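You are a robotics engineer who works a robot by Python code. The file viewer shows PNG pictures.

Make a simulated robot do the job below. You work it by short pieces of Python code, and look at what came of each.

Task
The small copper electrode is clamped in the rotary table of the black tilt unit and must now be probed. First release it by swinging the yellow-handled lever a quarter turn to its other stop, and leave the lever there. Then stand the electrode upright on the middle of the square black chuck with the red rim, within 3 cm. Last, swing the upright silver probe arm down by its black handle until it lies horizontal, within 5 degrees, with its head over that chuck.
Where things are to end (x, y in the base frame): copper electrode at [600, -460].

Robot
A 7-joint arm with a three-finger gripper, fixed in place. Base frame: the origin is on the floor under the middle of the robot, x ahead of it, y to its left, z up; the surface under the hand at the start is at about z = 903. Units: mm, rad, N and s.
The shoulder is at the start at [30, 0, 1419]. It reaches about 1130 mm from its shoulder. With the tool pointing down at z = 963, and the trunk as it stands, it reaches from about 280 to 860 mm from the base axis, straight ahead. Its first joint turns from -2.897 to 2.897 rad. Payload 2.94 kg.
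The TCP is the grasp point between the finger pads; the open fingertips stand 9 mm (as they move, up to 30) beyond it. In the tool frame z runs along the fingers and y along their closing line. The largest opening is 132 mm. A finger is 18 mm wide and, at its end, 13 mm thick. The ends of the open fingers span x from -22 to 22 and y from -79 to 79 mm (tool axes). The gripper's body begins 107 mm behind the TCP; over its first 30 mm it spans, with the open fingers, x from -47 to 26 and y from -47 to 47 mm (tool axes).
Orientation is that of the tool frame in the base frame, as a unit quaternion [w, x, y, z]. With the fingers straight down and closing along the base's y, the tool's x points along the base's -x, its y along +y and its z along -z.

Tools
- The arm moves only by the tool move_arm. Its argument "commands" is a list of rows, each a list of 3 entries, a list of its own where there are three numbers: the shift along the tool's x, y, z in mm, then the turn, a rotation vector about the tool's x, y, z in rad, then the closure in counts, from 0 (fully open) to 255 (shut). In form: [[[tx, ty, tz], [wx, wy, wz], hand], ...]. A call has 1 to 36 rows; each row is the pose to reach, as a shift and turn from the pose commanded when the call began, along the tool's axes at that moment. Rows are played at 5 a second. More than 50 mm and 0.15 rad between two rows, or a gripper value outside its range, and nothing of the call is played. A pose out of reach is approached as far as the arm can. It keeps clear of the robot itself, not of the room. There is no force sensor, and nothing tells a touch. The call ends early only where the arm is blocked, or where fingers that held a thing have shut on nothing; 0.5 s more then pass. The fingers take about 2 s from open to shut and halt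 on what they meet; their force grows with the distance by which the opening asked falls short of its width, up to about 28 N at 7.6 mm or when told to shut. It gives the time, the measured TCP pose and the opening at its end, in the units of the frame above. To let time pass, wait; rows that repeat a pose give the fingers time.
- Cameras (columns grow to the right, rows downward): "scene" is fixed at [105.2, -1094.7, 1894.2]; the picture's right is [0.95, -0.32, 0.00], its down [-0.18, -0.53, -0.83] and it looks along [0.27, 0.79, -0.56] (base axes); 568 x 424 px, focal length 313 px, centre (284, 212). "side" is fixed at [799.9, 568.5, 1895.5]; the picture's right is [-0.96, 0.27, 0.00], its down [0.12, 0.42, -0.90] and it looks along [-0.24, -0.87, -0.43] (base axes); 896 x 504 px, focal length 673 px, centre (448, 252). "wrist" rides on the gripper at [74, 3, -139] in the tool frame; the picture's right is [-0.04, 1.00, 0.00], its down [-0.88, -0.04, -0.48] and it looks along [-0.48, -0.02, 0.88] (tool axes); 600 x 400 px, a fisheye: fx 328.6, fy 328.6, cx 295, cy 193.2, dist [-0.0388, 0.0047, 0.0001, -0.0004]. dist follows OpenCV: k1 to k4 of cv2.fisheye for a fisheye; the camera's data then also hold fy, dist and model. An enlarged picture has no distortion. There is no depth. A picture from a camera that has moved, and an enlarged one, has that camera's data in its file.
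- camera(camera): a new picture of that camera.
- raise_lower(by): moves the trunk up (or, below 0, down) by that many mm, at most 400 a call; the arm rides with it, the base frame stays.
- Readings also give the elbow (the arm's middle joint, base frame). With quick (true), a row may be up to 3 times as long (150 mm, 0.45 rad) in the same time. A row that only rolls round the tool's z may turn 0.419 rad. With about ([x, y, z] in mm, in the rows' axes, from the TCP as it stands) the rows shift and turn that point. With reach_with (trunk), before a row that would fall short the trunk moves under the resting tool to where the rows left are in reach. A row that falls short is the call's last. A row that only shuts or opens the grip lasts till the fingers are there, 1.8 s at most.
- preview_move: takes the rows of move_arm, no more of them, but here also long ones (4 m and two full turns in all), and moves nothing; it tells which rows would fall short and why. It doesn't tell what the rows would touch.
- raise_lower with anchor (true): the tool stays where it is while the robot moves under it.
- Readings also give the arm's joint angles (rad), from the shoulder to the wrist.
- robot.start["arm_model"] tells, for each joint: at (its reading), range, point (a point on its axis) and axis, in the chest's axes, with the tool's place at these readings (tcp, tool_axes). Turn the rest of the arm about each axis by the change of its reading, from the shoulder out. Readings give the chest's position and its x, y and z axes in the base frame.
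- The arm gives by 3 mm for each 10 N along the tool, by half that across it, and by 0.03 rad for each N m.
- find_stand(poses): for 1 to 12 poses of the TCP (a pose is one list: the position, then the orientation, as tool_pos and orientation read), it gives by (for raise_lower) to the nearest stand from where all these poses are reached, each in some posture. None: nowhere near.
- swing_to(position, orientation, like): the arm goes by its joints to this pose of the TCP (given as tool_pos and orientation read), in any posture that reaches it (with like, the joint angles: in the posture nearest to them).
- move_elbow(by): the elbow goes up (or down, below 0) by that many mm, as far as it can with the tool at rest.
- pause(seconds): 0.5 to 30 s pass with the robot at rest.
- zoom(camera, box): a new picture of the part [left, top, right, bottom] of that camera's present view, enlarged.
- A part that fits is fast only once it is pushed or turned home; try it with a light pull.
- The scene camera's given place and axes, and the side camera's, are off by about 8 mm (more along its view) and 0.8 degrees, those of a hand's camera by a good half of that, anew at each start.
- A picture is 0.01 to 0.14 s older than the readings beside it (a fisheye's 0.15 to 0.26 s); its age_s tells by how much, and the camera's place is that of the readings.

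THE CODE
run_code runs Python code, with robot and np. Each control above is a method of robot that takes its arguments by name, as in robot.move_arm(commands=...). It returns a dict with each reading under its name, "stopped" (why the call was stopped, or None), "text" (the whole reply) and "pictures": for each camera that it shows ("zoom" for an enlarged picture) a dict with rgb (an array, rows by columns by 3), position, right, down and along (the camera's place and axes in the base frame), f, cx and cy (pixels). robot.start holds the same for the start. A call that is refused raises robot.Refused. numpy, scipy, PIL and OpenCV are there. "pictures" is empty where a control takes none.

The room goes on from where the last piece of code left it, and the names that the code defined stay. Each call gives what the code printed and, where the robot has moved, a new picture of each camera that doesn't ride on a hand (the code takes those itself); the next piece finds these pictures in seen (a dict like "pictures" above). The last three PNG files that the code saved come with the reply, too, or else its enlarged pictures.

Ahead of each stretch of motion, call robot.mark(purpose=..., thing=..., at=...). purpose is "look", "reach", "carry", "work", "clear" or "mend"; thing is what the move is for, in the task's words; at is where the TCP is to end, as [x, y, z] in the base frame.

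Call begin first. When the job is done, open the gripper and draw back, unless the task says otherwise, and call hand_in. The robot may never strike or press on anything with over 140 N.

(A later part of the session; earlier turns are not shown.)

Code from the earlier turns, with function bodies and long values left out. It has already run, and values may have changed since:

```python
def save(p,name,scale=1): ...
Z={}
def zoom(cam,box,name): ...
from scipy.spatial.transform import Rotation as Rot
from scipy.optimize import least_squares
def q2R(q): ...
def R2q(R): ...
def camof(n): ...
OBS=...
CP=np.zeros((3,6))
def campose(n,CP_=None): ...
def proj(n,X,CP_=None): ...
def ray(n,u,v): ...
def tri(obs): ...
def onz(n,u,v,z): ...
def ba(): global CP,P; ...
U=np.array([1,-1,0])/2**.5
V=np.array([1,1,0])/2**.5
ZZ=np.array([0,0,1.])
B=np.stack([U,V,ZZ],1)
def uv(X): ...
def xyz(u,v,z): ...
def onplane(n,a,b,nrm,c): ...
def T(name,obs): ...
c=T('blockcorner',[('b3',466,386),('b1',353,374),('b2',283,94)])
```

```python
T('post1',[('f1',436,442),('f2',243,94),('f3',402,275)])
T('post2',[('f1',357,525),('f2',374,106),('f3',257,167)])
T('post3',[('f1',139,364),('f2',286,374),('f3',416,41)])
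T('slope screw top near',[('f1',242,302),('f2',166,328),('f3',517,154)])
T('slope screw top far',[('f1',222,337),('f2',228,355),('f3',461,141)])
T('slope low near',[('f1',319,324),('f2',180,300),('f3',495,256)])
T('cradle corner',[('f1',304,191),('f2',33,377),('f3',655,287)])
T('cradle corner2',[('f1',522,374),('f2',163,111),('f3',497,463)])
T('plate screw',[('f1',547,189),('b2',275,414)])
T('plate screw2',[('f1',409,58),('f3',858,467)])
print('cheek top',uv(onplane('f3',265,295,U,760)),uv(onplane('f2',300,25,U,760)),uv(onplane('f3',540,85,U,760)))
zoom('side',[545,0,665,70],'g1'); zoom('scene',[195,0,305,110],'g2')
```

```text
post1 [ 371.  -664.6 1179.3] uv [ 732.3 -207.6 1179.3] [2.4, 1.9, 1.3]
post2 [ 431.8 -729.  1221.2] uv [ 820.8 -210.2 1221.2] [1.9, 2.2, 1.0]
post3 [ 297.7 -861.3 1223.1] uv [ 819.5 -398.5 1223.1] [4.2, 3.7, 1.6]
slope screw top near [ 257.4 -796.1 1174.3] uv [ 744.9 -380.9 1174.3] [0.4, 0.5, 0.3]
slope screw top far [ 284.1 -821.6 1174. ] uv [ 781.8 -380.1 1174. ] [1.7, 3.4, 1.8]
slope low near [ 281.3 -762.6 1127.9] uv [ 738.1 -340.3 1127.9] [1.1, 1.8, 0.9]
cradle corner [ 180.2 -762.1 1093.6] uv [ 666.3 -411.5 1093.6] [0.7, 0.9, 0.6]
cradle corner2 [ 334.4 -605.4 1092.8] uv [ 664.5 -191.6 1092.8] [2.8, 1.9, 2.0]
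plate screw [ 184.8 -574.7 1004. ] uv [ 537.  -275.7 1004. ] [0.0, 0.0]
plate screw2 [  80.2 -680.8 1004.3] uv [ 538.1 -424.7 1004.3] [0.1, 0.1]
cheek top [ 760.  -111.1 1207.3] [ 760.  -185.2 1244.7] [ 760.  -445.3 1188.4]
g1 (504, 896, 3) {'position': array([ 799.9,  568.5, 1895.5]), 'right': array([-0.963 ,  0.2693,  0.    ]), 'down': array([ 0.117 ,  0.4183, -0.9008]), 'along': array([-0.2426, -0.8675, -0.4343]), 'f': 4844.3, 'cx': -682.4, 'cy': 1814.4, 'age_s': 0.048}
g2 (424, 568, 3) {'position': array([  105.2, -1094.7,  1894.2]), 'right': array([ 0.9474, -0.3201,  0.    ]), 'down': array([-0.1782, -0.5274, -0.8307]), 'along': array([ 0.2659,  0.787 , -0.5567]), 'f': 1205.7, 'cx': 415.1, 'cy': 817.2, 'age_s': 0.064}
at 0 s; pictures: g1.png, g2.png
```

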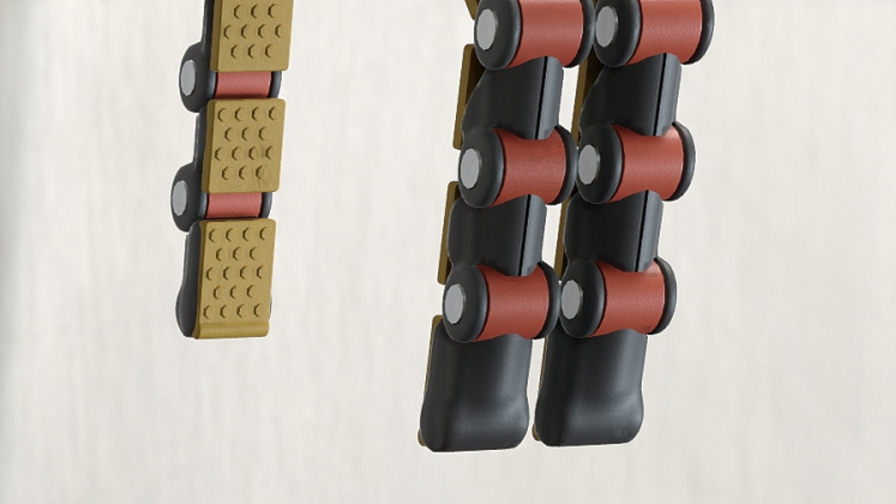

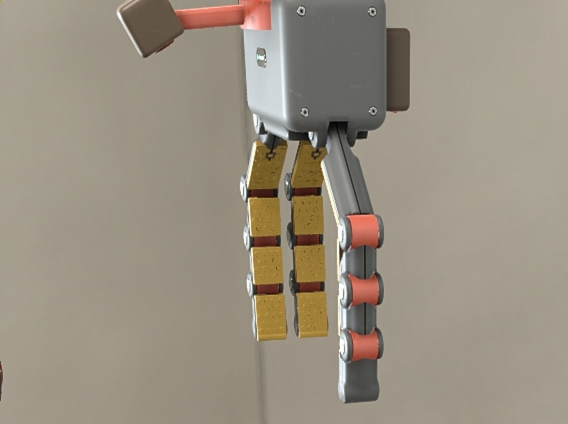

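```python
p0=np.array(robot.start['tool_pos']);R0=q2R(robot.start['orientation'])
KN=[]
for n,t,px in [('g1',(-9,-66,9),(194,337)),('g1',(9,-66,9),(268,338)),('g2',(22,66,9),(258,341)),('g2',(4,66,9),(286,339)),('g2',(-4,66,9),(299,337)),('g2',(-22,66,9),(327,335))]:
    X=p0+R0@np.array(t); d=np.linalg.norm(X-Z[n]['position'])
    print(n,t,proj(n,X).round(1),px,((proj(n,X)-px)*d/Z[n]['f']).round(1)); KN.append((n,X,px))
def ba(verbose=True):
    global CP,P
    names=list(OBS);X0=np.array([tri(OBS[k])[0] for k in names])
    sig=np.array([[5,5,9,.009,.009,.009],[5,5,9,.009,.009,.009],[3,3,5,.005,.005,.005]])
    def res(x):
        C=x[:18].reshape(3,6);X=x[18:].reshape(-1,3);r=list((C/sig).ravel())
        for k,Xk in zip(names,X):
            for n,u,v in OBS[k]:
                dist=np.linalg.norm(Xk-Z[n]['position'])
                s=np.hypot(1.2,Z[n]['f']*(0.4/dist if camof(n)==2 else 0))
                r+=list((proj(n,Xk,C)-[u,v])/s)
        for n,Xk,px in KN:
            dist=np.linalg.norm(Xk-Z[n]['position'])
            r+=list((proj(n,Xk,C)-px)*dist/Z[n]['f']/1.5)
        r+=list((X[names.index('cc')][:2]-[600,-460])/4)
        return np.array(r)
    s=least_squares(res,np.r_[CP.ravel(),X0.ravel()],x_scale='jac',loss='soft_l1')
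    CP=s.x[:18].reshape(3,6);P=dict(zip(names,s.x[18:].reshape(-1,3)))
    print(CP.round(4))
    for k in names: print(k,P[k].round(1),uv(P[k]),[ (proj(n,P[k])-[u,v]).round(1).tolist() for n,u,v in OBS[k]])
ba()
c=T('blockcorner',[('b3',466,386),('b1',353,374),('b2',283,94)])
print('table',uv(onplane('b3',456,456,V,uv(c)[1])))
```

```text
g1 (-9, -66, 9) [215.2 335.2] (194, 337) [ 5.1 -0.4]
g1 (9, -66, 9) [287.5 332.3] (268, 338) [ 4.8 -1.4]
g2 (22, 66, 9) [251.2 338.9] (258, 341) [-4.5 -1.4]
g2 (4, 66, 9) [280.3 336.9] (286, 339) [-3.7 -1.4]
g2 (-4, 66, 9) [293.2 336.1] (299, 337) [-3.8 -0.6]
g2 (-22, 66, 9) [321.8 334.1] (327, 335) [-3.5 -0.6]
[[-2.0476  1.9592 -1.4995 -0.0128  0.0104 -0.0043]
 [ 2.2882 -0.5186  1.386  -0.0038  0.0053 -0.0071]
 [ 0.7508 -3.1185 -7.4196  0.0014 -0.0021 -0.0008]]
hub [ 215.9 -454.4  952.1] [ 474.  -168.7  952.1] [[0.0, 0.2], [-0.1, 0.0], [-0.0, -0.0]]
ls1 [ 188.6 -456.2  932.8] [ 455.9 -189.3  932.8] [[-0.2, 0.1], [0.3, 0.0], [0.2, 0.0]]
ls2 [ 218.1 -426.4  933. ] [ 455.7 -147.2  933. ] [[-0.2, 0.3], [-0.4, 0.1], [-0.8, -0.1]]
ls3 [ 243.3 -452.   932.5] [ 491.6 -147.6  932.5] [[-0.1, -0.1], [0.5, -0.0], [0.7, 0.0]]
ls4 [ 213.8 -481.4  932.6] [ 491.5 -189.2  932.6] [[0.1, -0.9], [0.5, -0.0]]
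cc [ 599.4 -457.7  982. ] [747.5 100.2 982. ] [[-0.9, 0.6], [-0.8, -0.1], [-0.1, 0.2]]
st1 [ 486.5 -457.6 1008.3] [ 667.6   20.4 1008.3] [[0.2, -0.8], [2.1, -0.2], [0.3, 0.0]]
st2 [ 598.7 -345.3 1007.8] [ 667.5  179.2 1007.8] [[0.5, 0.5], [0.6, 0.5], [0.5, -0.1]]
st3 [ 711.4 -457.9 1007.4] [ 826.8  179.2 1007.4] [[-0.4, 0.2], [0.2, -0.3], [0.2, 0.2]]
st4 [ 599.1 -570.1 1007.5] [ 826.7   20.5 1007.5] [[0.4, 0.8], [0.8, 0.3], [1.1, 0.1]]
pin [ 340.6 -730.8 1152.8] [ 757.6 -275.9 1152.8] [[0.3, 0.2], [0.0, 0.1], [0.1, -0.1]]
rm1 [ 300.7 -731.2 1098.7] [ 729.6 -304.4 1098.7] [[-0.4, -0.3], [-0.4, -0.2], [-0.4, 0.1]]
rm2 [ 290.1 -730.6 1098.7] [ 721.8 -311.4 1098.7] [[0.4, -0.5], [-0.3, 0.0], [-0.5, -0.2]]
ball [ 851.  -207.6 1688.3] [ 748.5  454.9 1688.3] [[0.4, -0.5], [0.1, 0.2]]
pb1 [ 873.4 -122.7  922.9] [704.3 530.8 922.9] [[-0.2, 0.1], [-0.0, 0.3]]
pb2 [ 933.4 -183.8  923.5] [790.  530.1 923.5] [[0.1, -0.0], [0.0, -0.1]]
pb3 [926.5 -67.6 924.4] [702.9 607.4 924.4] [[-0.0, 0.0], [-0.0, 0.1]]
mb1 [1208.7 -202.3  919.5] [997.8 711.6 919.5] [[-0.3, 0.3], [-0.0, 0.6]]
mb2 [1275.7 -135.2  920.4] [997.6 806.5 920.4] [[0.1, -0.2], [0.0, -0.2]]
sb1 [ 877.8 -161.6 1205.6] [ 735.   506.4 1205.6] [[-1.3, -0.4], [-0.5, -0.7], [-0.3, -0.1]]
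sb2 [ 894.2 -178.2 1205.8] [ 758.3  506.3 1205.8] [[-0.3, 0.9], [0.9, -0.2], [-0.2, -0.2]]
blockcorner [ 218.1 -417.5  931. ] uv [ 449.4 -141.   931. ] [0.9, 1.0, 1.1]
table [ 449.2 -141.   907.3]
at 0 s; pictures: none, as the robot has not moved
```

```python
zoom('wrist',[110,165,200,255],'h1'); zoom('wrist',[395,135,505,245],'h2')
for n,t in [('h1',(9,-66,9)),('h1',(-9,-66,9)),('h2',(22,66,9)),('h2',(4,66,9)),('h2',(-4,66,9)),('h2',(-22,66,9))]:
    X=p0+R0@np.array(t);print(n,t,proj(n,X).round(1),proj(n,X,np.zeros((3,6))).round(1))
print((Z['h1']['position']-p0)@R0)
```

```text
h1 (600, 600, 3) {'position': array([ 210.9, -407.6, 1866.2]), 'right': array([ 0.043 ,  0.9991, -0.0007]), 'down': array([ 0.8786, -0.0374,  0.4761]), 'along': array([ 0.4757, -0.021 , -0.8794]), 'f': 1704.2, 'cx': 1109.2, 'cy': 197.8, 'age_s': 0.19}
h2 (600, 600, 3) {'position': array([ 210.9, -407.6, 1866.2]), 'right': array([ 0.043 ,  0.9991, -0.0007]), 'down': array([ 0.8786, -0.0374,  0.4761]), 'along': array([ 0.4757, -0.021 , -0.8794]), 'f': 1319.2, 'cx': -416.3, 'cy': 315.8, 'age_s': 0.19}
h1 (9, -66, 9) [462.7 112.4] [436.8  74.1]
h1 (-9, -66, 9) [500.8 265.8] [477.8 235.9]
h2 (22, 66, 9) [120.7 114.8] [149.3  76.4]
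h2 (4, 66, 9) [ 99.8 246.8] [125.9 216.3]
h2 (-4, 66, 9) [ 91.2 301.4] [116.2 273.8]
h2 (-22, 66, 9) [ 73.1 415.8] [ 96.  394.2]
[  74.18184804    2.08184804 -140.8480363 ]
at 0 s; pictures: h1.png, h2.png
```

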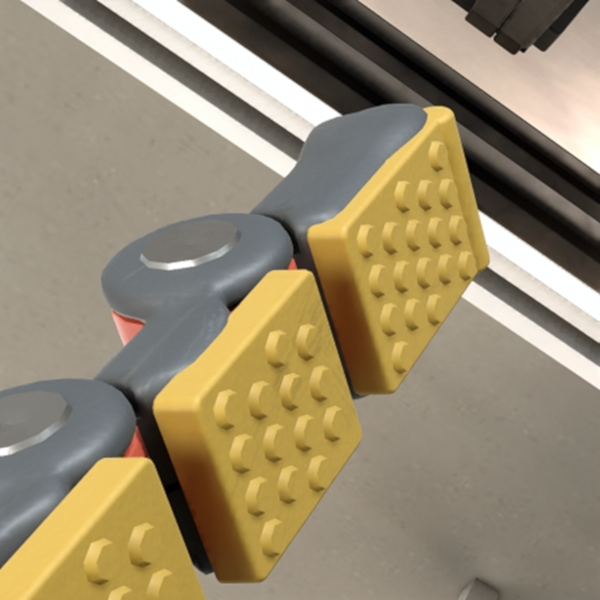

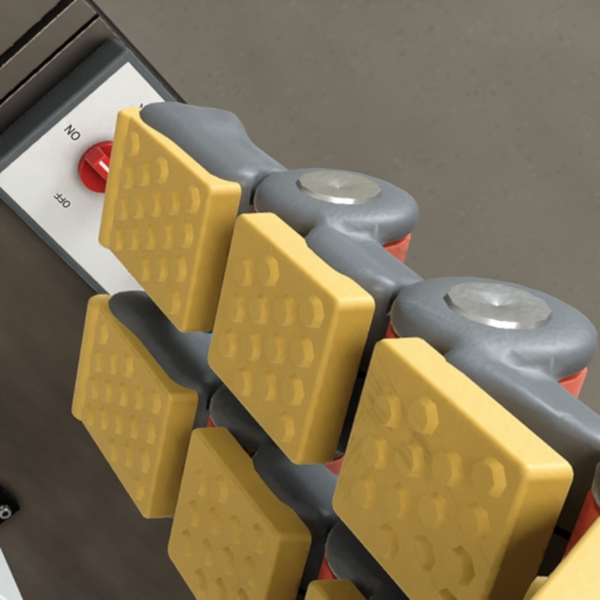

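```python
for n,t,px in [('h1',(9,-66,9),(451,108)),('h1',(-9,-66,9),(490,267)),('h2',(22,66,9),(119,109)),('h2',(4,66,9),(98,243)),('h2',(-4,66,9),(89,297)),('h2',(-22,66,9),(71,416))]:
    KN.append((n,p0+R0@np.array(t),px))
ba()
from scipy.spatial.transform import Slerp
from scipy.interpolate import CubicSpline
def Rdown(heading_deg):
    a=np.radians(heading_deg);x=np.array([np.cos(a),np.sin(a),0]);z=-ZZ;return np.stack([x,np.cross(z,x),z],1)
CMD={'p':p0.copy(),'R':Rdown(180),'g':0}
def rows_of(poses):
    return [[((np.asarray(p)-CMD['p'])@CMD['R']).round(3).tolist(),Rot.from_matrix(CMD['R'].T@R).as_rotvec().round(5).tolist(),int(round(g))] for p,R,g in poses]
def steps(poses):
    pp=[(CMD['p'],CMD['R'],0)]+list(poses)
    return max(np.linalg.norm(a[0]-b[0]) for a,b in zip(pp,pp[1:])),max(Rot.from_matrix(a[1].T@b[1]).magnitude() for a,b in zip(pp,pp[1:]))
def go(poses):
    global last
    r=robot.move_arm(commands=rows_of(poses)); last=r
    CMD.update(p=np.array(poses[-1][0],float),R=poses[-1][1],g=poses[-1][2])
    print(r['text']);print('stopped',r['stopped'],'err',(np.array(r['tool_pos'])-CMD['p']).round(1),Rot.from_matrix(CMD['R'].T@q2R(r['orientation'])).as_rotvec().round(4))
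    return r
def ease(n,ramp=0.25):
    t=np.linspace(0,1,1001);v=np.minimum(1,np.minimum(t,1-t)/ramp);v=v*v*(3-2*v)+0.05;s=np.cumsum(v);s=(s-s[0])/(s[-1]-s[0])
    return np.interp(np.arange(1,n+1)/n,t,s)
def sm(s,a,b):
    x=np.clip((s-a)/(b-a),0,1);return x*x*(3-2*x)
def path(ctrl,R1,g1,n,rot=(0,1),grip=(0,1),ramp=0.25):
    # Bezier curve from the commanded pose over the control points
    from math import comb
    C=np.array([CMD['p']]+[np.asarray(c,float) for c in ctrl]);k=len(C)-1;t=np.linspace(0,1,600)[:,None]
    X=sum(comb(k,i)*t**i*(1-t)**(k-i)*C[i] for i in range(k+1));L=np.r_[0,np.cumsum(np.linalg.norm(np.diff(X,axis=0),axis=1))];L/=L[-1]
    sl=Slerp([0,1],Rot.from_matrix([CMD['R'],R1]))
    return [(np.array([np.interp(s,L,X[:,j]) for j in range(3)]),sl(float(sm(s,*rot))).as_matrix(),CMD['g']+(g1-CMD['g'])*sm(s,*grip)) for s in ease(n,ramp)]
hub=P['hub'].copy(); hov=hub-V*60; hov[2]=1070
pl=path([hov+[0,0,250],hov],Rdown(225),165,20,rot=(0,.9),grip=(.05,.8))
print(steps(pl)); print(robot.preview_move(commands=rows_of(pl))['text'])
```

```text
[[-2.1701  1.2707  0.0384 -0.0128  0.0106 -0.0045]
 [ 2.5136 -0.6744  2.2372 -0.0038  0.0053 -0.0069]
 [ 1.3686 -2.8021 -6.8173  0.0015 -0.0023 -0.0006]]
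hub [ 216.3 -453.8  953. ] [ 473.9 -167.9  953. ] [[-0.0, 0.2], [-0.1, 0.0], [-0.0, 0.0]]
ls1 [ 189.1 -455.6  933.6] [ 455.9 -188.4  933.6] [[-0.2, 0.1], [0.3, 0.0], [0.2, -0.0]]
ls2 [ 218.6 -425.8  933.9] [ 455.7 -146.5  933.9] [[-0.3, 0.2], [-0.4, 0.1], [-0.8, -0.2]]
ls3 [ 243.7 -451.3  933.4] [ 491.5 -146.8  933.4] [[-0.1, -0.1], [0.4, 0.0], [0.7, 0.0]]
ls4 [ 214.3 -480.7  933.5] [ 491.4 -188.4  933.5] [[0.1, -0.9], [0.5, -0.1]]
cc [ 599.4 -457.2  982.9] [747.1 100.6 982.9] [[-0.9, 0.6], [-0.8, -0.1], [-0.1, 0.2]]
st1 [ 486.6 -457.  1009.1] [ 667.2   20.9 1009.1] [[0.2, -0.8], [2.1, -0.2], [0.3, -0.0]]
st2 [ 598.7 -344.9 1008.7] [ 667.2  179.4 1008.7] [[0.6, 0.5], [0.6, 0.6], [0.4, -0.1]]
st3 [ 711.2 -457.3 1008.3] [ 826.3  179.5 1008.3] [[-0.4, 0.2], [0.2, -0.2], [0.3, 0.2]]
st4 [ 599.  -569.3 1008.4] [ 826.1   21.  1008.4] [[0.4, 0.9], [0.7, 0.3], [1.1, 0.1]]
pin [ 340.9 -729.8 1153.5] [ 757.1 -275.  1153.5] [[0.2, 0.2], [0.0, 0.1], [0.1, -0.1]]
rm1 [ 301.  -730.2 1099.4] [ 729.1 -303.5 1099.4] [[-0.4, -0.3], [-0.3, -0.2], [-0.4, 0.1]]
rm2 [ 290.5 -729.6 1099.4] [ 721.3 -310.5 1099.4] [[0.4, -0.5], [-0.3, 0.0], [-0.4, -0.1]]
ball [ 850.5 -207.3 1688.3] [ 748.   454.8 1688.3] [[0.4, -0.6], [0.2, 0.3]]
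pb1 [ 872.9 -122.7  924. ] [704.  530.5 924. ] [[-0.2, 0.1], [-0.0, 0.3]]
pb2 [ 932.8 -183.7  924.7] [789.5 529.7 924.7] [[0.0, -0.0], [0.0, -0.1]]
pb3 [925.9 -67.7 925.5] [702.6 606.9 925.5] [[-0.1, 0.0], [-0.0, 0.1]]
mb1 [1207.6 -202.3  920.7] [997.  710.9 920.7] [[-0.4, 0.3], [-0.0, 0.6]]
mb2 [1274.5 -135.3  921.7] [996.8 805.5 921.7] [[0.1, -0.1], [0.0, -0.2]]
sb1 [ 877.4 -161.5 1206.2] [ 734.6  506.2 1206.2] [[-1.2, -0.3], [-0.5, -0.6], [-0.3, -0.1]]
sb2 [ 893.8 -178.1 1206.4] [ 757.9  506.1 1206.4] [[-0.3, 1.0], [1.0, -0.2], [-0.2, -0.2]]
(np.float64(44.16681818651619), 0.08561608391778831)
every row is in reach
at 0 s; pictures: scene, side
```

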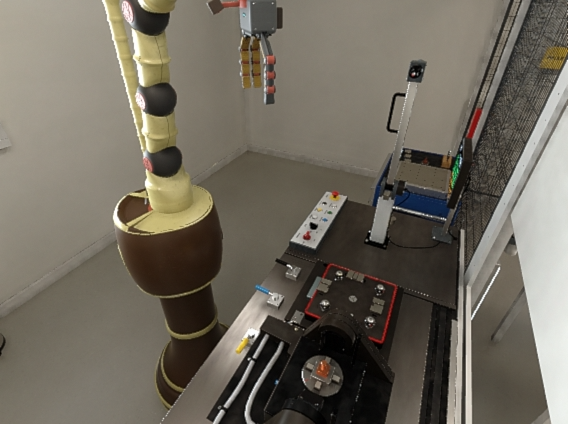

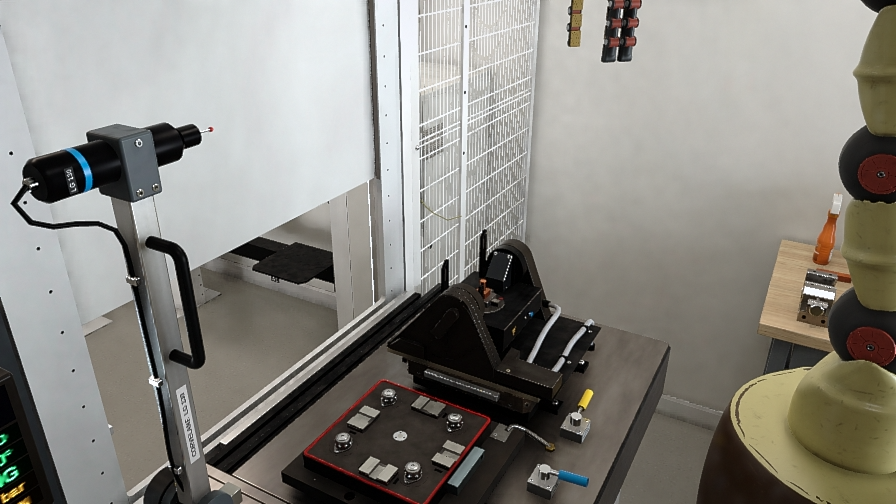

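```python
hov=hub-V*60; hov[2]=1065
pl=path([hov+[0,0,250],hov],Rdown(225),182,20,rot=(0,.9),grip=(.05,.8))
robot.mark(purpose='reach',thing='yellow-handled lever',at=[float(hov[0]),float(hov[1]),970.])
r=go(pl)
W=robot.camera(camera='wrist')['pictures']['wrist']; save(W,'w1.png',2)
zoom('side',[530,300,660,450],'i2');zoom('wrist',[215,95,375,255],'i1')
```

```text
t: 5.1
tool_pos: [170.0, -494.9, 1066.8]
orientation: [-0.002, -0.384, 0.923, 0.001]
finger_gap: 38.7
joint angles: [1.293, 0.536, 0.422, 1.81, -0.012, 0.372, -2.068]
elbow: [117.6, -311.0, 1706.5]
joints allow a turn about the tool's z of: [5.061, -0.873]
trunk travel left (down, up): [-483.0, 57.0]
chest position: [2.3, -4.0, 1418.6]
chest axes: [[1.0, 0.0, -0.0018], [0.0, 1.0, 0.0034], [0.0018, -0.0034, 1.0]]
stopped None err [-3.9  1.3  1.8] [-0.0034  0.0029 -0.0031]
i2 (504, 896, 3) {'position': array([ 799.9,  568.5, 1895.5]), 'right': array([-0.963 ,  0.2693,  0.    ]), 'down': array([ 0.117 ,  0.4183, -0.9008]), 'along': array([-0.2426, -0.8675, -0.4343]), 'f': 2260.7, 'cx': -45.9, 'cy': -161.3, 'age_s': 0.041}
i1 (600, 600, 3) {'position': array([ 116.9, -546. , 1206.8]), 'right': array([-0.6754,  0.7374,  0.0038]), 'down': array([0.6513, 0.5941, 0.4721]), 'along': array([ 0.3459,  0.3213, -0.8815]), 'f': 1163.8, 'cx': 299.8, 'cy': 370.8, 'age_s': 0.183}
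at 5 s; pictures: scene, side, w1.png, i2.png, i1.png
```

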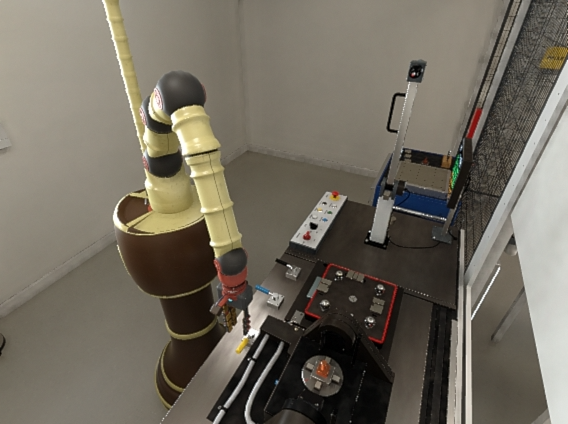

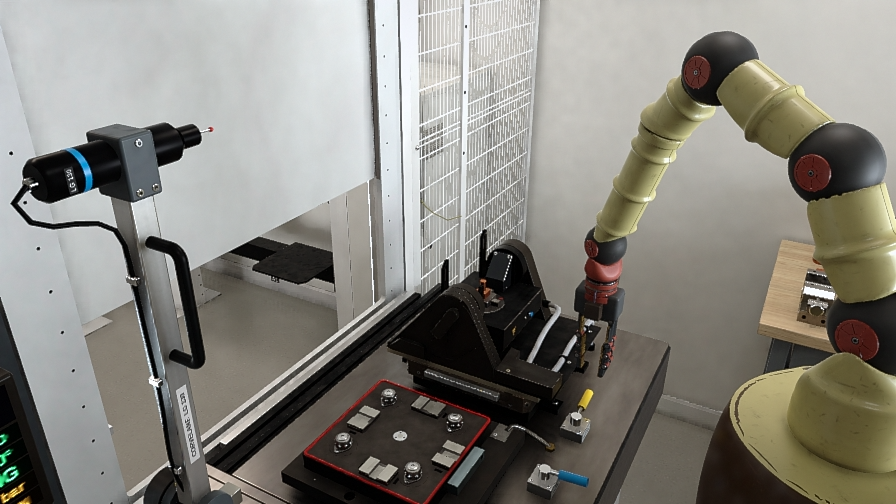

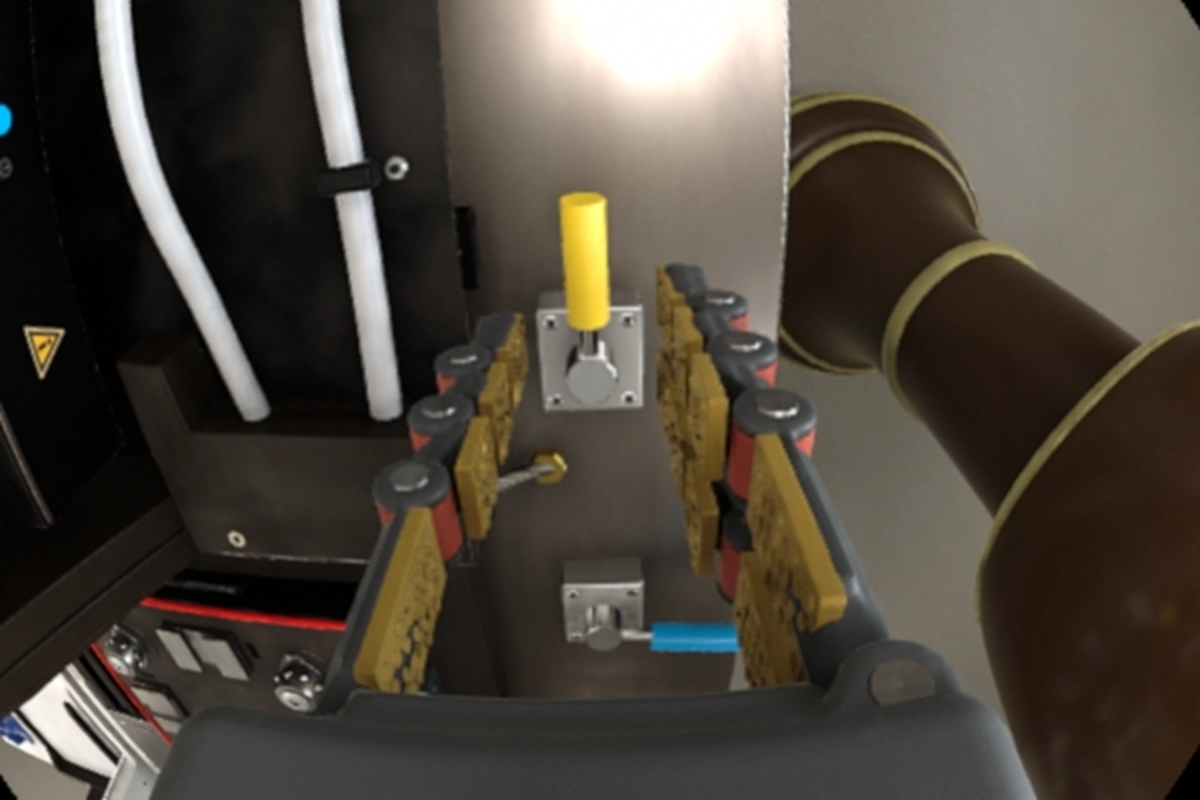

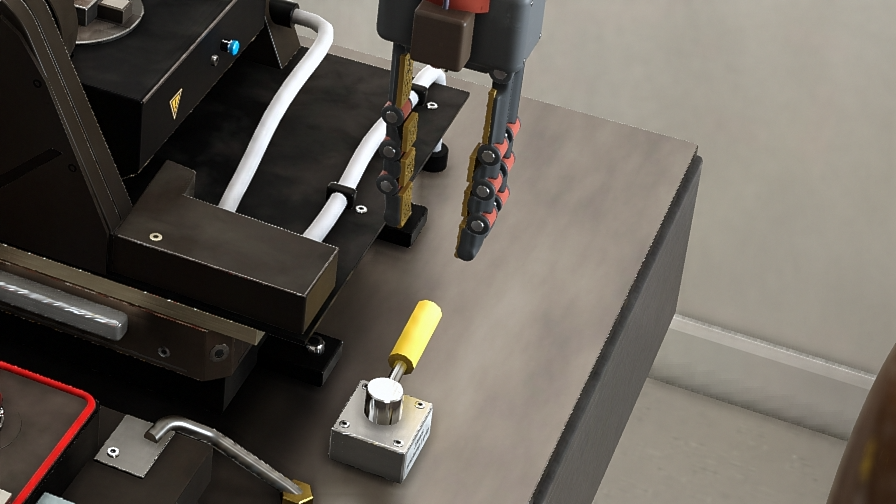

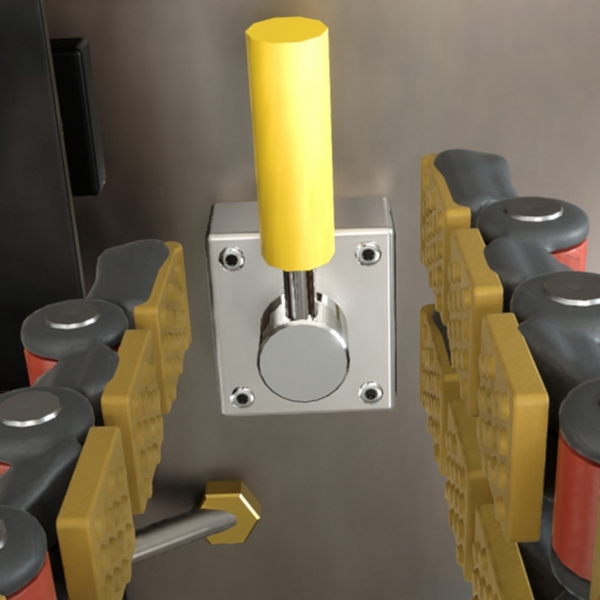

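```python
p1=np.array(last['tool_pos']);R1=q2R(last['orientation'])
new={'hub':(303,361),'ls1':(368,254),'ls2':(371,393),'ls3':(242,398),'ls4':(231,259)}
for k,px in new.items(): print(k,proj('i1',P[k]).round(1),px); OBS[k].append(('i1',)+px)
ba()
for px,x in [((180,243),9),((191,339),-9),((421,158),22),((421,309),-4)]:
    X=onplane('i1',*px,R1[:,0],p1@R1[:,0]+x);print('tip',((X-p1)@R1).round(1))
for t in [(-9,-19.3,28),(9,-19.3,28),(-22,19.3,28),(-22,32,28)]: print(t,proj('i2',p1+R1@np.array(t)).round(1))
T('tip',[('b1',112,219),('b2',160,346),('b3',524,58),('i1',287,29)])
T('grip start',[('b1',214,320),('b3',456,181)])
print('plate edge',uv(onz('i1',47,0,1000)),uv(onz('i1',83,295,1000)), 'tcp',uv(p1))
```

```text
hub [296.5 382.4] (303, 361)
ls1 [362.3 274.5] (368, 254)
ls2 [365.9 414.7] (371, 393)
ls3 [236.4 417.8] (242, 398)
ls4 [225.4 279.9] (231, 259)
[[-0.9594  2.0602 -6.1685 -0.0152  0.0086 -0.0019]
 [ 1.949   2.1465 -3.6968 -0.0034  0.0055 -0.0095]
 [ 1.4584 -1.9955 -7.5947  0.0055 -0.0039 -0.0011]]
hub [ 212.9 -455.4  947.2] [ 472.6 -171.5  947.2] [[0.0, -0.0], [-0.1, -0.2], [0.1, 0.1], [-0.6, -0.3]]
ls1 [ 185.4 -457.3  927.8] [ 454.4 -192.3  927.8] [[-0.3, -0.1], [0.4, 0.1], [0.4, -0.1], [-0.2, -0.1]]
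ls2 [ 215.1 -427.4  927.8] [ 454.3 -150.1  927.8] [[-0.5, -0.1], [-0.4, 0.1], [-0.7, 0.1], [-0.0, 1.1]]
ls3 [ 240.4 -453.   927.3] [ 490.4 -150.3  927.3] [[-0.1, -0.2], [0.3, -0.0], [0.8, -0.1], [0.3, -0.3]]
ls4 [ 210.7 -482.7  927.6] [ 490.4 -192.3  927.6] [[-0.2, -1.0], [0.7, -0.0], [0.4, 0.2]]
cc [ 598.9 -458.9  976.1] [747.9  99.  976.1] [[-0.8, 0.6], [-0.9, -0.1], [-0.1, 0.2]]
st1 [ 485.3 -458.7 1002.9] [ 667.5   18.8 1002.9] [[0.2, -0.9], [1.9, -0.2], [0.2, -0.0]]
st2 [ 598.1 -345.8 1002.1] [ 667.5  178.4 1002.1] [[0.6, 0.4], [0.4, 0.5], [0.3, -0.1]]
st3 [ 711.6 -459.1 1001.3] [ 827.8  178.5 1001.3] [[-0.4, 0.3], [0.1, -0.2], [0.2, 0.2]]
st4 [ 598.6 -571.9 1001.8] [ 827.7   18.9 1001.8] [[0.4, 0.9], [0.7, 0.3], [1.0, 0.1]]
pin [ 339.2 -733.3 1148.9] [ 758.4 -278.7 1148.9] [[0.3, 0.2], [-0.1, 0.1], [-0.0, -0.1]]
rm1 [ 298.8 -733.8 1094.6] [ 730.2 -307.5 1094.6] [[-0.2, -0.2], [-0.4, -0.1], [-0.4, 0.0]]
rm2 [ 288.3 -733.2 1094.5] [ 722.3 -314.6 1094.5] [[0.6, -0.3], [-0.3, 0.1], [-0.4, -0.2]]
ball [ 853.4 -207.9 1686.2] [ 750.4  456.5 1686.2] [[0.6, -0.8], [0.2, 0.4]]
pb1 [ 873.8 -122.5  915.8] [704.5 531.3 915.8] [[-0.2, 0.2], [-0.0, 0.3]]
pb2 [ 934.2 -183.9  916.3] [790.6 530.5 916.3] [[-0.0, 0.0], [-0.0, 0.0]]
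pb3 [927.1 -67.1 917.2] [703.1 608.1 917.2] [[-0.1, 0.1], [-0.0, 0.1]]
mb1 [1210.7 -202.7  911.4] [999.5 712.8 911.4] [[-0.4, 0.4], [-0.0, 0.8]]
mb2 [1277.8 -135.3  912.1] [999.3 807.9 912.1] [[0.0, -0.0], [0.0, -0.0]]
sb1 [ 879.3 -161.2 1200. ] [ 735.7  507.8 1200. ] [[-1.4, -0.3], [-0.5, -0.5], [-0.3, -0.1]]
sb2 [ 895.8 -177.9 1200.2] [ 759.3  507.7 1200.2] [[-0.4, 1.0], [0.9, -0.1], [-0.2, -0.2]]
tip [  9.  -19.9  33.3]
tip [ -9.  -19.8  34. ]
tip [22.  19.6 32.1]
tip [-4.  19.6 31.6]
(-9, -19.3, 28) [399.7 224.4]
(9, -19.3, 28) [408.9 210.2]
(-22, 19.3, 28) [451.4 252.9]
(-22, 32, 28) [471.  258.9]
tip [ 152.8 -515.1  952.9] uv [ 472.3 -256.2  952.9] [0.5, 0.4, 0.8, 0.1]
grip start [ 192.  -475.9  947.1] uv [ 472.3 -200.7  947.1] [0.2, 0.2]
plate edge [ 513.4 -272.6 1000. ] [ 514.6 -215.5 1000. ] tcp [ 470.2 -229.7 1066.8]
at 5 s; pictures: none, as the robot has not moved
```

```python
SHOT={0:(p0,R0),1:(p1,R1)}
SH={n:0 for n in Z if camof(n)==2}; SH['i1']=1
SE=np.zeros((2,6))
KT=[(n,0,(X-p0)@R0,px) for n,X,px in KN]
def toolpose(s,SE_=None):
    e=(SE if SE_ is None else SE_);e=e[s] if s<len(e) else np.zeros(6);p,R=SHOT[s];return p+e[:3],Rot.from_rotvec(e[3:]).as_matrix()@R
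def campose(n,CP_=None,SE_=None):
    c=camof(n);C=(CP if CP_ is None else CP_)[c];p=Z[n]
    R=np.stack([p['right'],p['down'],p['along']],1)
    o,R=np.array(p['position'])+R@C[:3], R@Rot.from_rotvec(C[3:]).as_matrix()
    if c==2:
        s=SH[n];pt,Rt=toolpose(s,SE_);D=Rt@SHOT[s][1].T;o=pt+D@(o-SHOT[s][0]);R=D@R
    return o,R
def proj(n,X,CP_=None,SE_=None):
    o,R=campose(n,CP_,SE_);x=(np.asarray(X,float)-o)@R;p=Z[n]
    return np.stack([p['cx']+p['f']*x[...,0]/x[...,2],p['cy']+p['f']*x[...,1]/x[...,2]],-1)
def ba(show=None):
    global CP,P,SE
    ns=len(SHOT);SE=np.vstack([SE,np.zeros((ns-len(SE),6))])
    names=list(OBS);X0=np.array([tri(OBS[k])[0] for k in names])
    sig=np.array([[5,5,9,.009,.009,.009],[5,5,9,.009,.009,.009],[3,3,5,.005,.005,.005]])
    used={n for k in names for n,_,_ in OBS[k]}|{k[0] for k in KT}
    def res(x):
        C=x[:18].reshape(3,6);S=x[18:18+6*ns].reshape(ns,6);X=x[18+6*ns:].reshape(-1,3)
        r=list((C/sig).ravel())+list((S/[1.5,1.5,1.5,.003,.003,.003]).ravel())
        cp={n:campose(n,C,S) for n in used}
        def pr(n,Xk):
            o,R=cp[n];y=(Xk-o)@R;p=Z[n];return np.array([p['cx']+p['f']*y[0]/y[2],p['cy']+p['f']*y[1]/y[2]]),y[2]
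        for k,Xk in zip(names,X):
            for n,u,v in OBS[k]:
                q,d=pr(n,Xk);r+=list((q-[u,v])/np.hypot(1.0,Z[n]['f']*.15/d))
        for n,s,t,px in KT:
            pt,Rt=toolpose(s,S);q,d=pr(n,pt+Rt@np.asarray(t,float));r+=list((q-px)*d/Z[n]['f']/(0.4 if camof(n)==2 else 1.0))
        r+=list((X[names.index('cc')][:2]-[600,-460])/4)
        return np.array(r)
    s=least_squares(res,np.r_[CP.ravel(),SE.ravel(),X0.ravel()],x_scale='jac',loss='soft_l1')
    CP=s.x[:18].reshape(3,6);SE=s.x[18:18+6*ns].reshape(ns,6);P=dict(zip(names,s.x[18+6*ns:].reshape(-1,3)))
    print(CP.round(4));print(SE.round(4))
    for k in (show or names): print(k,P[k].round(1),uv(P[k]),[ (proj(n,P[k])-[u,v]).round(1).tolist() for n,u,v in OBS[k]])
ba(['hub','ls1','cc','pin','ball','sb1'])
pt,Rt=toolpose(1)
for px,x in [((180,243),9),((191,339),-9),((421,158),22),((421,309),-4)]:
    X=onplane('i1',*px,Rt[:,0],pt@Rt[:,0]+x);print('tip',((X-pt)@Rt).round(1))
for t in [(-9,-19.3,30),(9,-19.3,30),(-22,19.3,30),(-22,32,30)]: print(t,proj('i2',pt+Rt@np.array(t)).round(1))
tipL=T('tip',[('b1',112,219),('b2',160,346),('b3',524,58),('i1',287,29)])
def asread(X,s):
    pt,Rt=toolpose(s);return SHOT[s][0]+SHOT[s][1]@(Rt.T@(X-pt))
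print('hub as read',uv(asread(P['hub'],1)),'tip',uv(asread(tipL,1)),'tcp',uv(p1),'cmd',uv(CMD['p']))
zoom('side',[570,335,630,385],'i3');zoom('scene',[210,295,270,345],'i4')
```

```text
[[-1.6604  1.562  -3.1584 -0.0152  0.0092 -0.002 ]
 [ 2.3296  1.6593 -0.2031 -0.0035  0.0058 -0.0091]
 [ 1.4547 -2.3644 -6.4451  0.0039 -0.0023  0.0001]]
[[-0.2336 -0.5451 -0.5019 -0.0011  0.0013  0.0001]
 [ 0.9893  0.2912  0.7441  0.0007 -0.0005 -0.0002]]
hub [ 213.4 -454.9  949. ] [ 472.5 -170.8  949. ] [[0.1, -0.1], [-0.1, -0.2], [0.1, 0.1], [-0.4, -0.1]]
ls1 [ 186.  -456.7  929.7] [ 454.5 -191.5  929.7] [[-0.1, -0.1], [0.2, 0.1], [0.5, -0.3], [0.0, -0.3]]
cc [ 598.  -458.5  977.8] [747.   98.7 977.8] [[-0.7, 0.7], [-1.0, -0.1], [-0.1, 0.2]]
pin [ 339.  -731.9 1150.1] [ 757.3 -277.8 1150.1] [[0.2, 0.3], [-0.2, 0.2], [0.1, -0.1]]
ball [ 851.7 -208.3 1685.8] [ 749.5  455.  1685.8] [[0.6, -0.9], [0.3, 0.5]]
sb1 [ 877.7 -161.9 1201.2] [ 735.1  506.1 1201.2] [[-1.3, -0.3], [-0.4, -0.4], [-0.3, -0.1]]
tip [  9.  -19.4  33.1]
tip [ -9.  -19.4  34. ]
tip [22.  19.7 31.5]
tip [-4.  19.8 31.5]
(-9, -19.3, 30) [398.3 227.8]
(9, -19.3, 30) [407.5 213.5]
(-22, 19.3, 30) [450.1 256.3]
(-22, 32, 30) [469.7 262.4]
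tip [ 153.5 -514.4  954.7] uv [ 472.3 -255.2  954.7] [0.5, 0.4, 0.9, 0.2]
hub as read [ 472.  -171.8  948.2] tip [ 471.8 -256.2  954. ] tcp [ 470.2 -229.7 1066.8] cmd [ 473.9 -227.9 1065. ]
i3 (504, 896, 3) {'position': array([ 799.9,  568.5, 1895.5]), 'right': array([-0.963 ,  0.2693,  0.    ]), 'down': array([ 0.117 ,  0.4183, -0.9008]), 'along': array([-0.2426, -0.8675, -0.4343]), 'f': 6782.0, 'cx': -1084.2, 'cy': -836.6, 'age_s': 0.041}
i4 (424, 568, 3) {'position': array([  105.2, -1094.7,  1894.2]), 'right': array([ 0.9474, -0.3201,  0.    ]), 'down': array([-0.1782, -0.5274, -0.8307]), 'along': array([ 0.2659,  0.787 , -0.5567]), 'f': 2652.5, 'cx': 657.1, 'cy': -703.8, 'age_s': 0.056}
at 5 s; pictures: i3.png, i4.png
```

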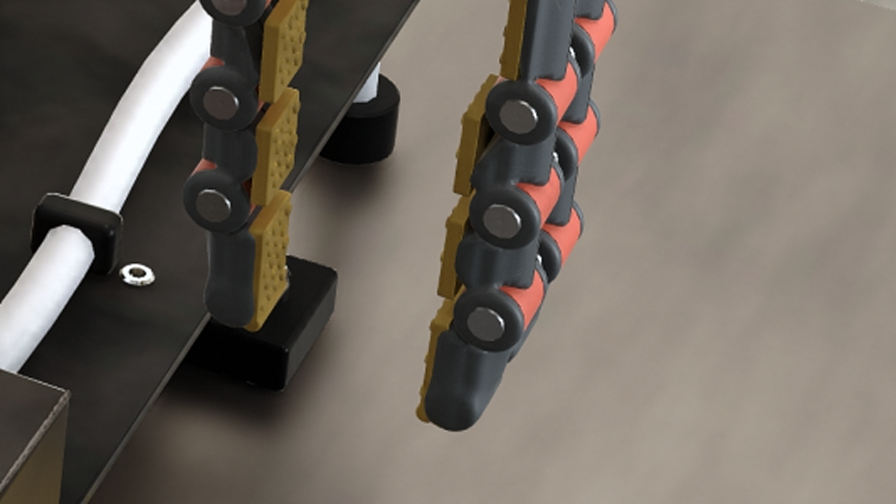

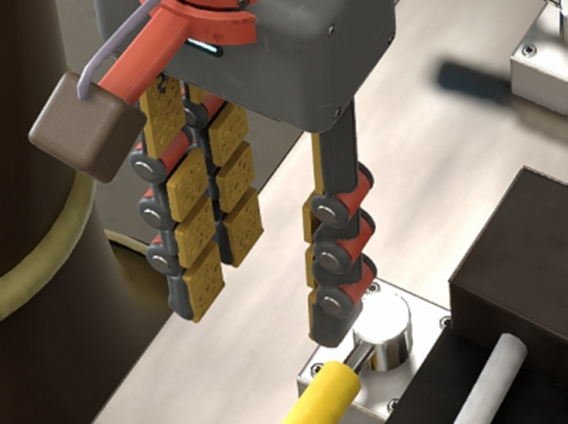

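```python
CMD['p']=p1.copy()
hubr=xyz(472.2,-171.4,968)
gp=hubr-V*59
pl=path([gp+[0,0,60],gp],Rdown(225),182,6)
robot.mark(purpose='reach',thing='yellow-handled lever',at=gp.tolist())
r=go(pl+[(gp,Rdown(225),255)])
SHOT[2]=(np.array(r['tool_pos']),q2R(r['orientation']));SH['j1']=2
zoom('side',[530,350,650,460],'j2');zoom('wrist',[195,85,395,285],'j1')
print(proj('j1',P['hub']),uv(r['tool_pos']))
```

```text
t: 7.8
tool_pos: [171.7, -499.5, 968.8]
orientation: [-0.001, -0.382, 0.924, -0.001]
finger_gap: 17.7
joint angles: [1.297, 0.717, 0.483, 1.693, 0.009, 0.243, -2.087]
elbow: [133.3, -359.9, 1628.1]
joints allow a turn about the tool's z of: [5.061, -0.873]
trunk travel left (down, up): [-483.0, 57.0]
chest position: [3.1, -6.7, 1418.7]
chest axes: [[1.0, 0.0001, -0.0024], [-0.0001, 1.0, 0.0044], [0.0024, -0.0044, 1.0]]
stopped None err [ 0.7 -2.7  0.8] [0.0011 0.0026 0.0014]
j2 (504, 896, 3) {'position': array([ 799.9,  568.5, 1895.5]), 'right': array([-0.963 ,  0.2693,  0.    ]), 'down': array([ 0.117 ,  0.4183, -0.9008]), 'along': array([-0.2426, -0.8675, -0.4343]), 'f': 3082.7, 'cx': -202.6, 'cy': -449.0, 'age_s': 0.067}
j1 (600, 600, 3) {'position': array([ 117.4, -548.5, 1108.7]), 'right': array([-0.675 ,  0.7378, -0.0021]), 'down': array([0.6484, 0.5946, 0.4755]), 'along': array([ 0.3521,  0.3197, -0.8797]), 'f': 911.1, 'cx': 299.8, 'cy': 326.2, 'age_s': 0.176}
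[315.59743335 521.50708424] [ 474.6 -231.8  968.8]
at 8 s; pictures: scene, side, j2.png, j1.png
```

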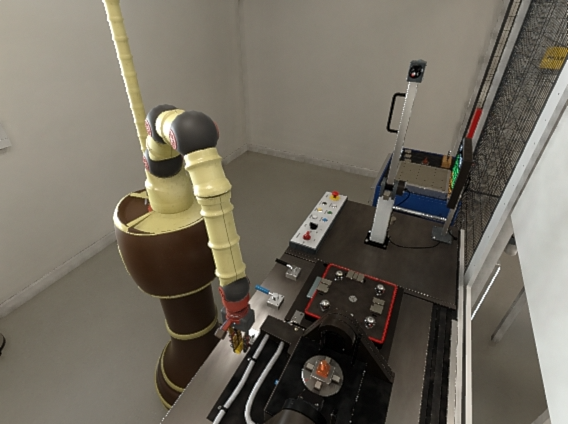

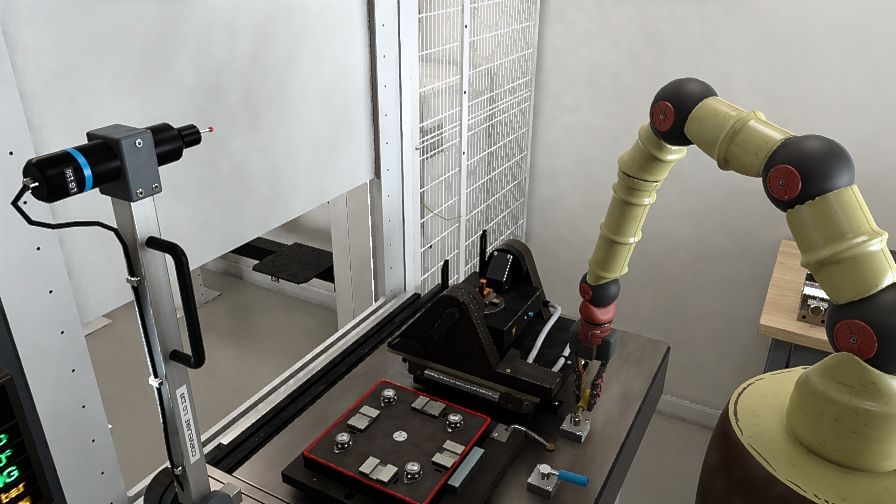

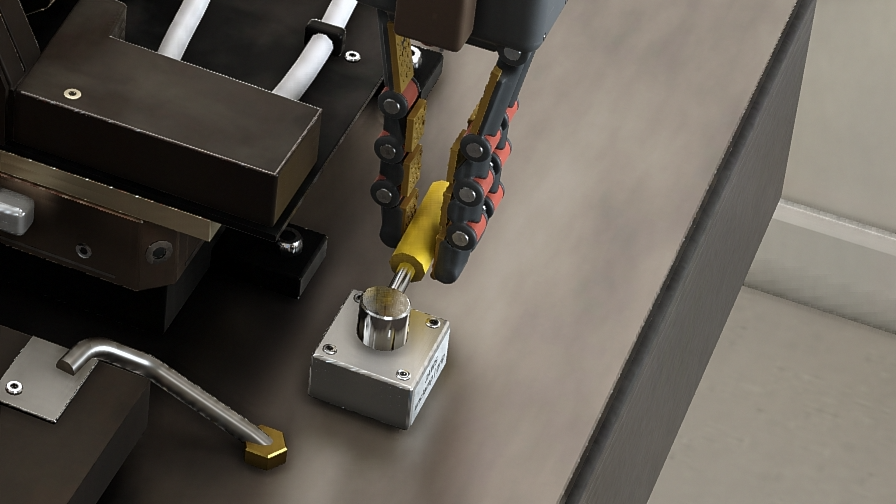

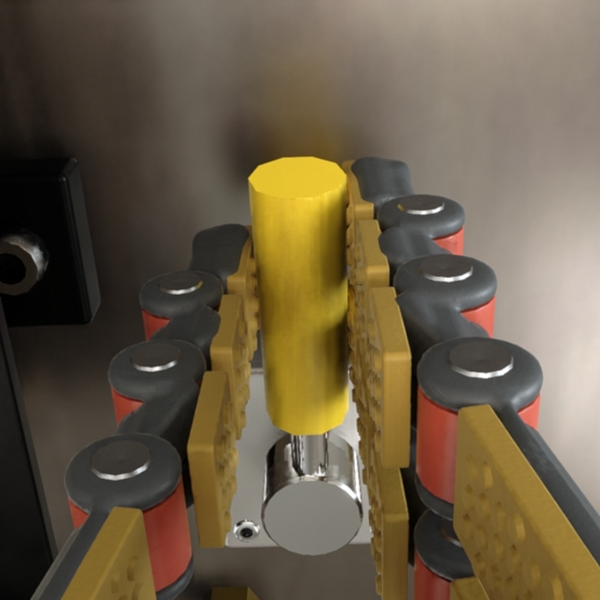

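```python
h=onz('j1',312,516,948.8);ht=(h-SHOT[2][0])@SHOT[2][1];print('hub in tool',ht)
piv=CMD['p']+CMD['R']@np.array([ht[0],0,0])
def arc(piv,axis,angs,g):
    return [(piv+Rot.from_rotvec(axis*a).apply(CMD['p']-piv),Rot.from_rotvec(axis*a).as_matrix()@CMD['R'],g) for a in angs]
pl=arc(piv,-ZZ,ease(15)*np.radians(90.5),255);print(steps(pl))
assert -64<ht[0]<-56
robot.mark(purpose='work',thing='yellow-handled lever',at=pl[-1][0].tolist())
r=go(pl)
SHOT[3]=(np.array(r['tool_pos']),q2R(r['orientation']));SH['k1']=3
zoom('side',[530,350,650,460],'k2');zoom('wrist',[195,85,395,285],'k1');zoom('scene',[298,352,348,400],'k3')
```

```text
hub in tool [-59.58866182   1.37508017  19.84289638]
(np.float64(8.229092115696282), 0.13820826014230309)
t: 11.1
tool_pos: [172.7, -412.2, 969.2]
orientation: [-0.001, 0.383, 0.924, -0.002]
finger_gap: 17.7
joint angles: [1.239, 0.618, 0.572, 1.859, -0.024, 0.087, -0.429]
elbow: [144.1, -332.4, 1645.4]
joints allow a turn about the tool's z of: [3.491, -2.618]
trunk travel left (down, up): [-483.0, 57.0]
chest position: [3.8, -5.2, 1417.8]
chest axes: [[1.0, 0.0, -0.0023], [0.0, 1.0, 0.0032], [0.0023, -0.0032, 1.0]]
stopped None err [ 1.4 -0.   1.2] [ 0.0045  0.0003 -0.0082]
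k2 (504, 896, 3) {'position': array([ 799.9,  568.5, 1895.5]), 'right': array([-0.963 ,  0.2693,  0.    ]), 'down': array([ 0.117 ,  0.4183, -0.9008]), 'along': array([-0.2426, -0.8675, -0.4343]), 'f': 3082.7, 'cx': -202.6, 'cy': -449.0, 'age_s': 0.054}
k1 (600, 600, 3) {'position': array([ 123. , -359.1, 1107.4]), 'right': array([ 0.7365,  0.6764, -0.0044]), 'down': array([ 0.5966, -0.6467,  0.4752]), 'along': array([ 0.3186, -0.3526, -0.8799]), 'f': 911.1, 'cx': 299.8, 'cy': 326.2, 'age_s': 0.162}
k3 (424, 568, 3) {'position': array([  105.2, -1094.7,  1894.2]), 'right': array([ 0.9474, -0.3201,  0.    ]), 'down': array([-0.1782, -0.5274, -0.8307]), 'along': array([ 0.2659,  0.787 , -0.5567]), 'f': 2763.0, 'cx': -60.5, 'cy': -1236.7, 'age_s': 0.069}
at 11 s; pictures: scene, side, k2.png, k1.png, k3.png
```

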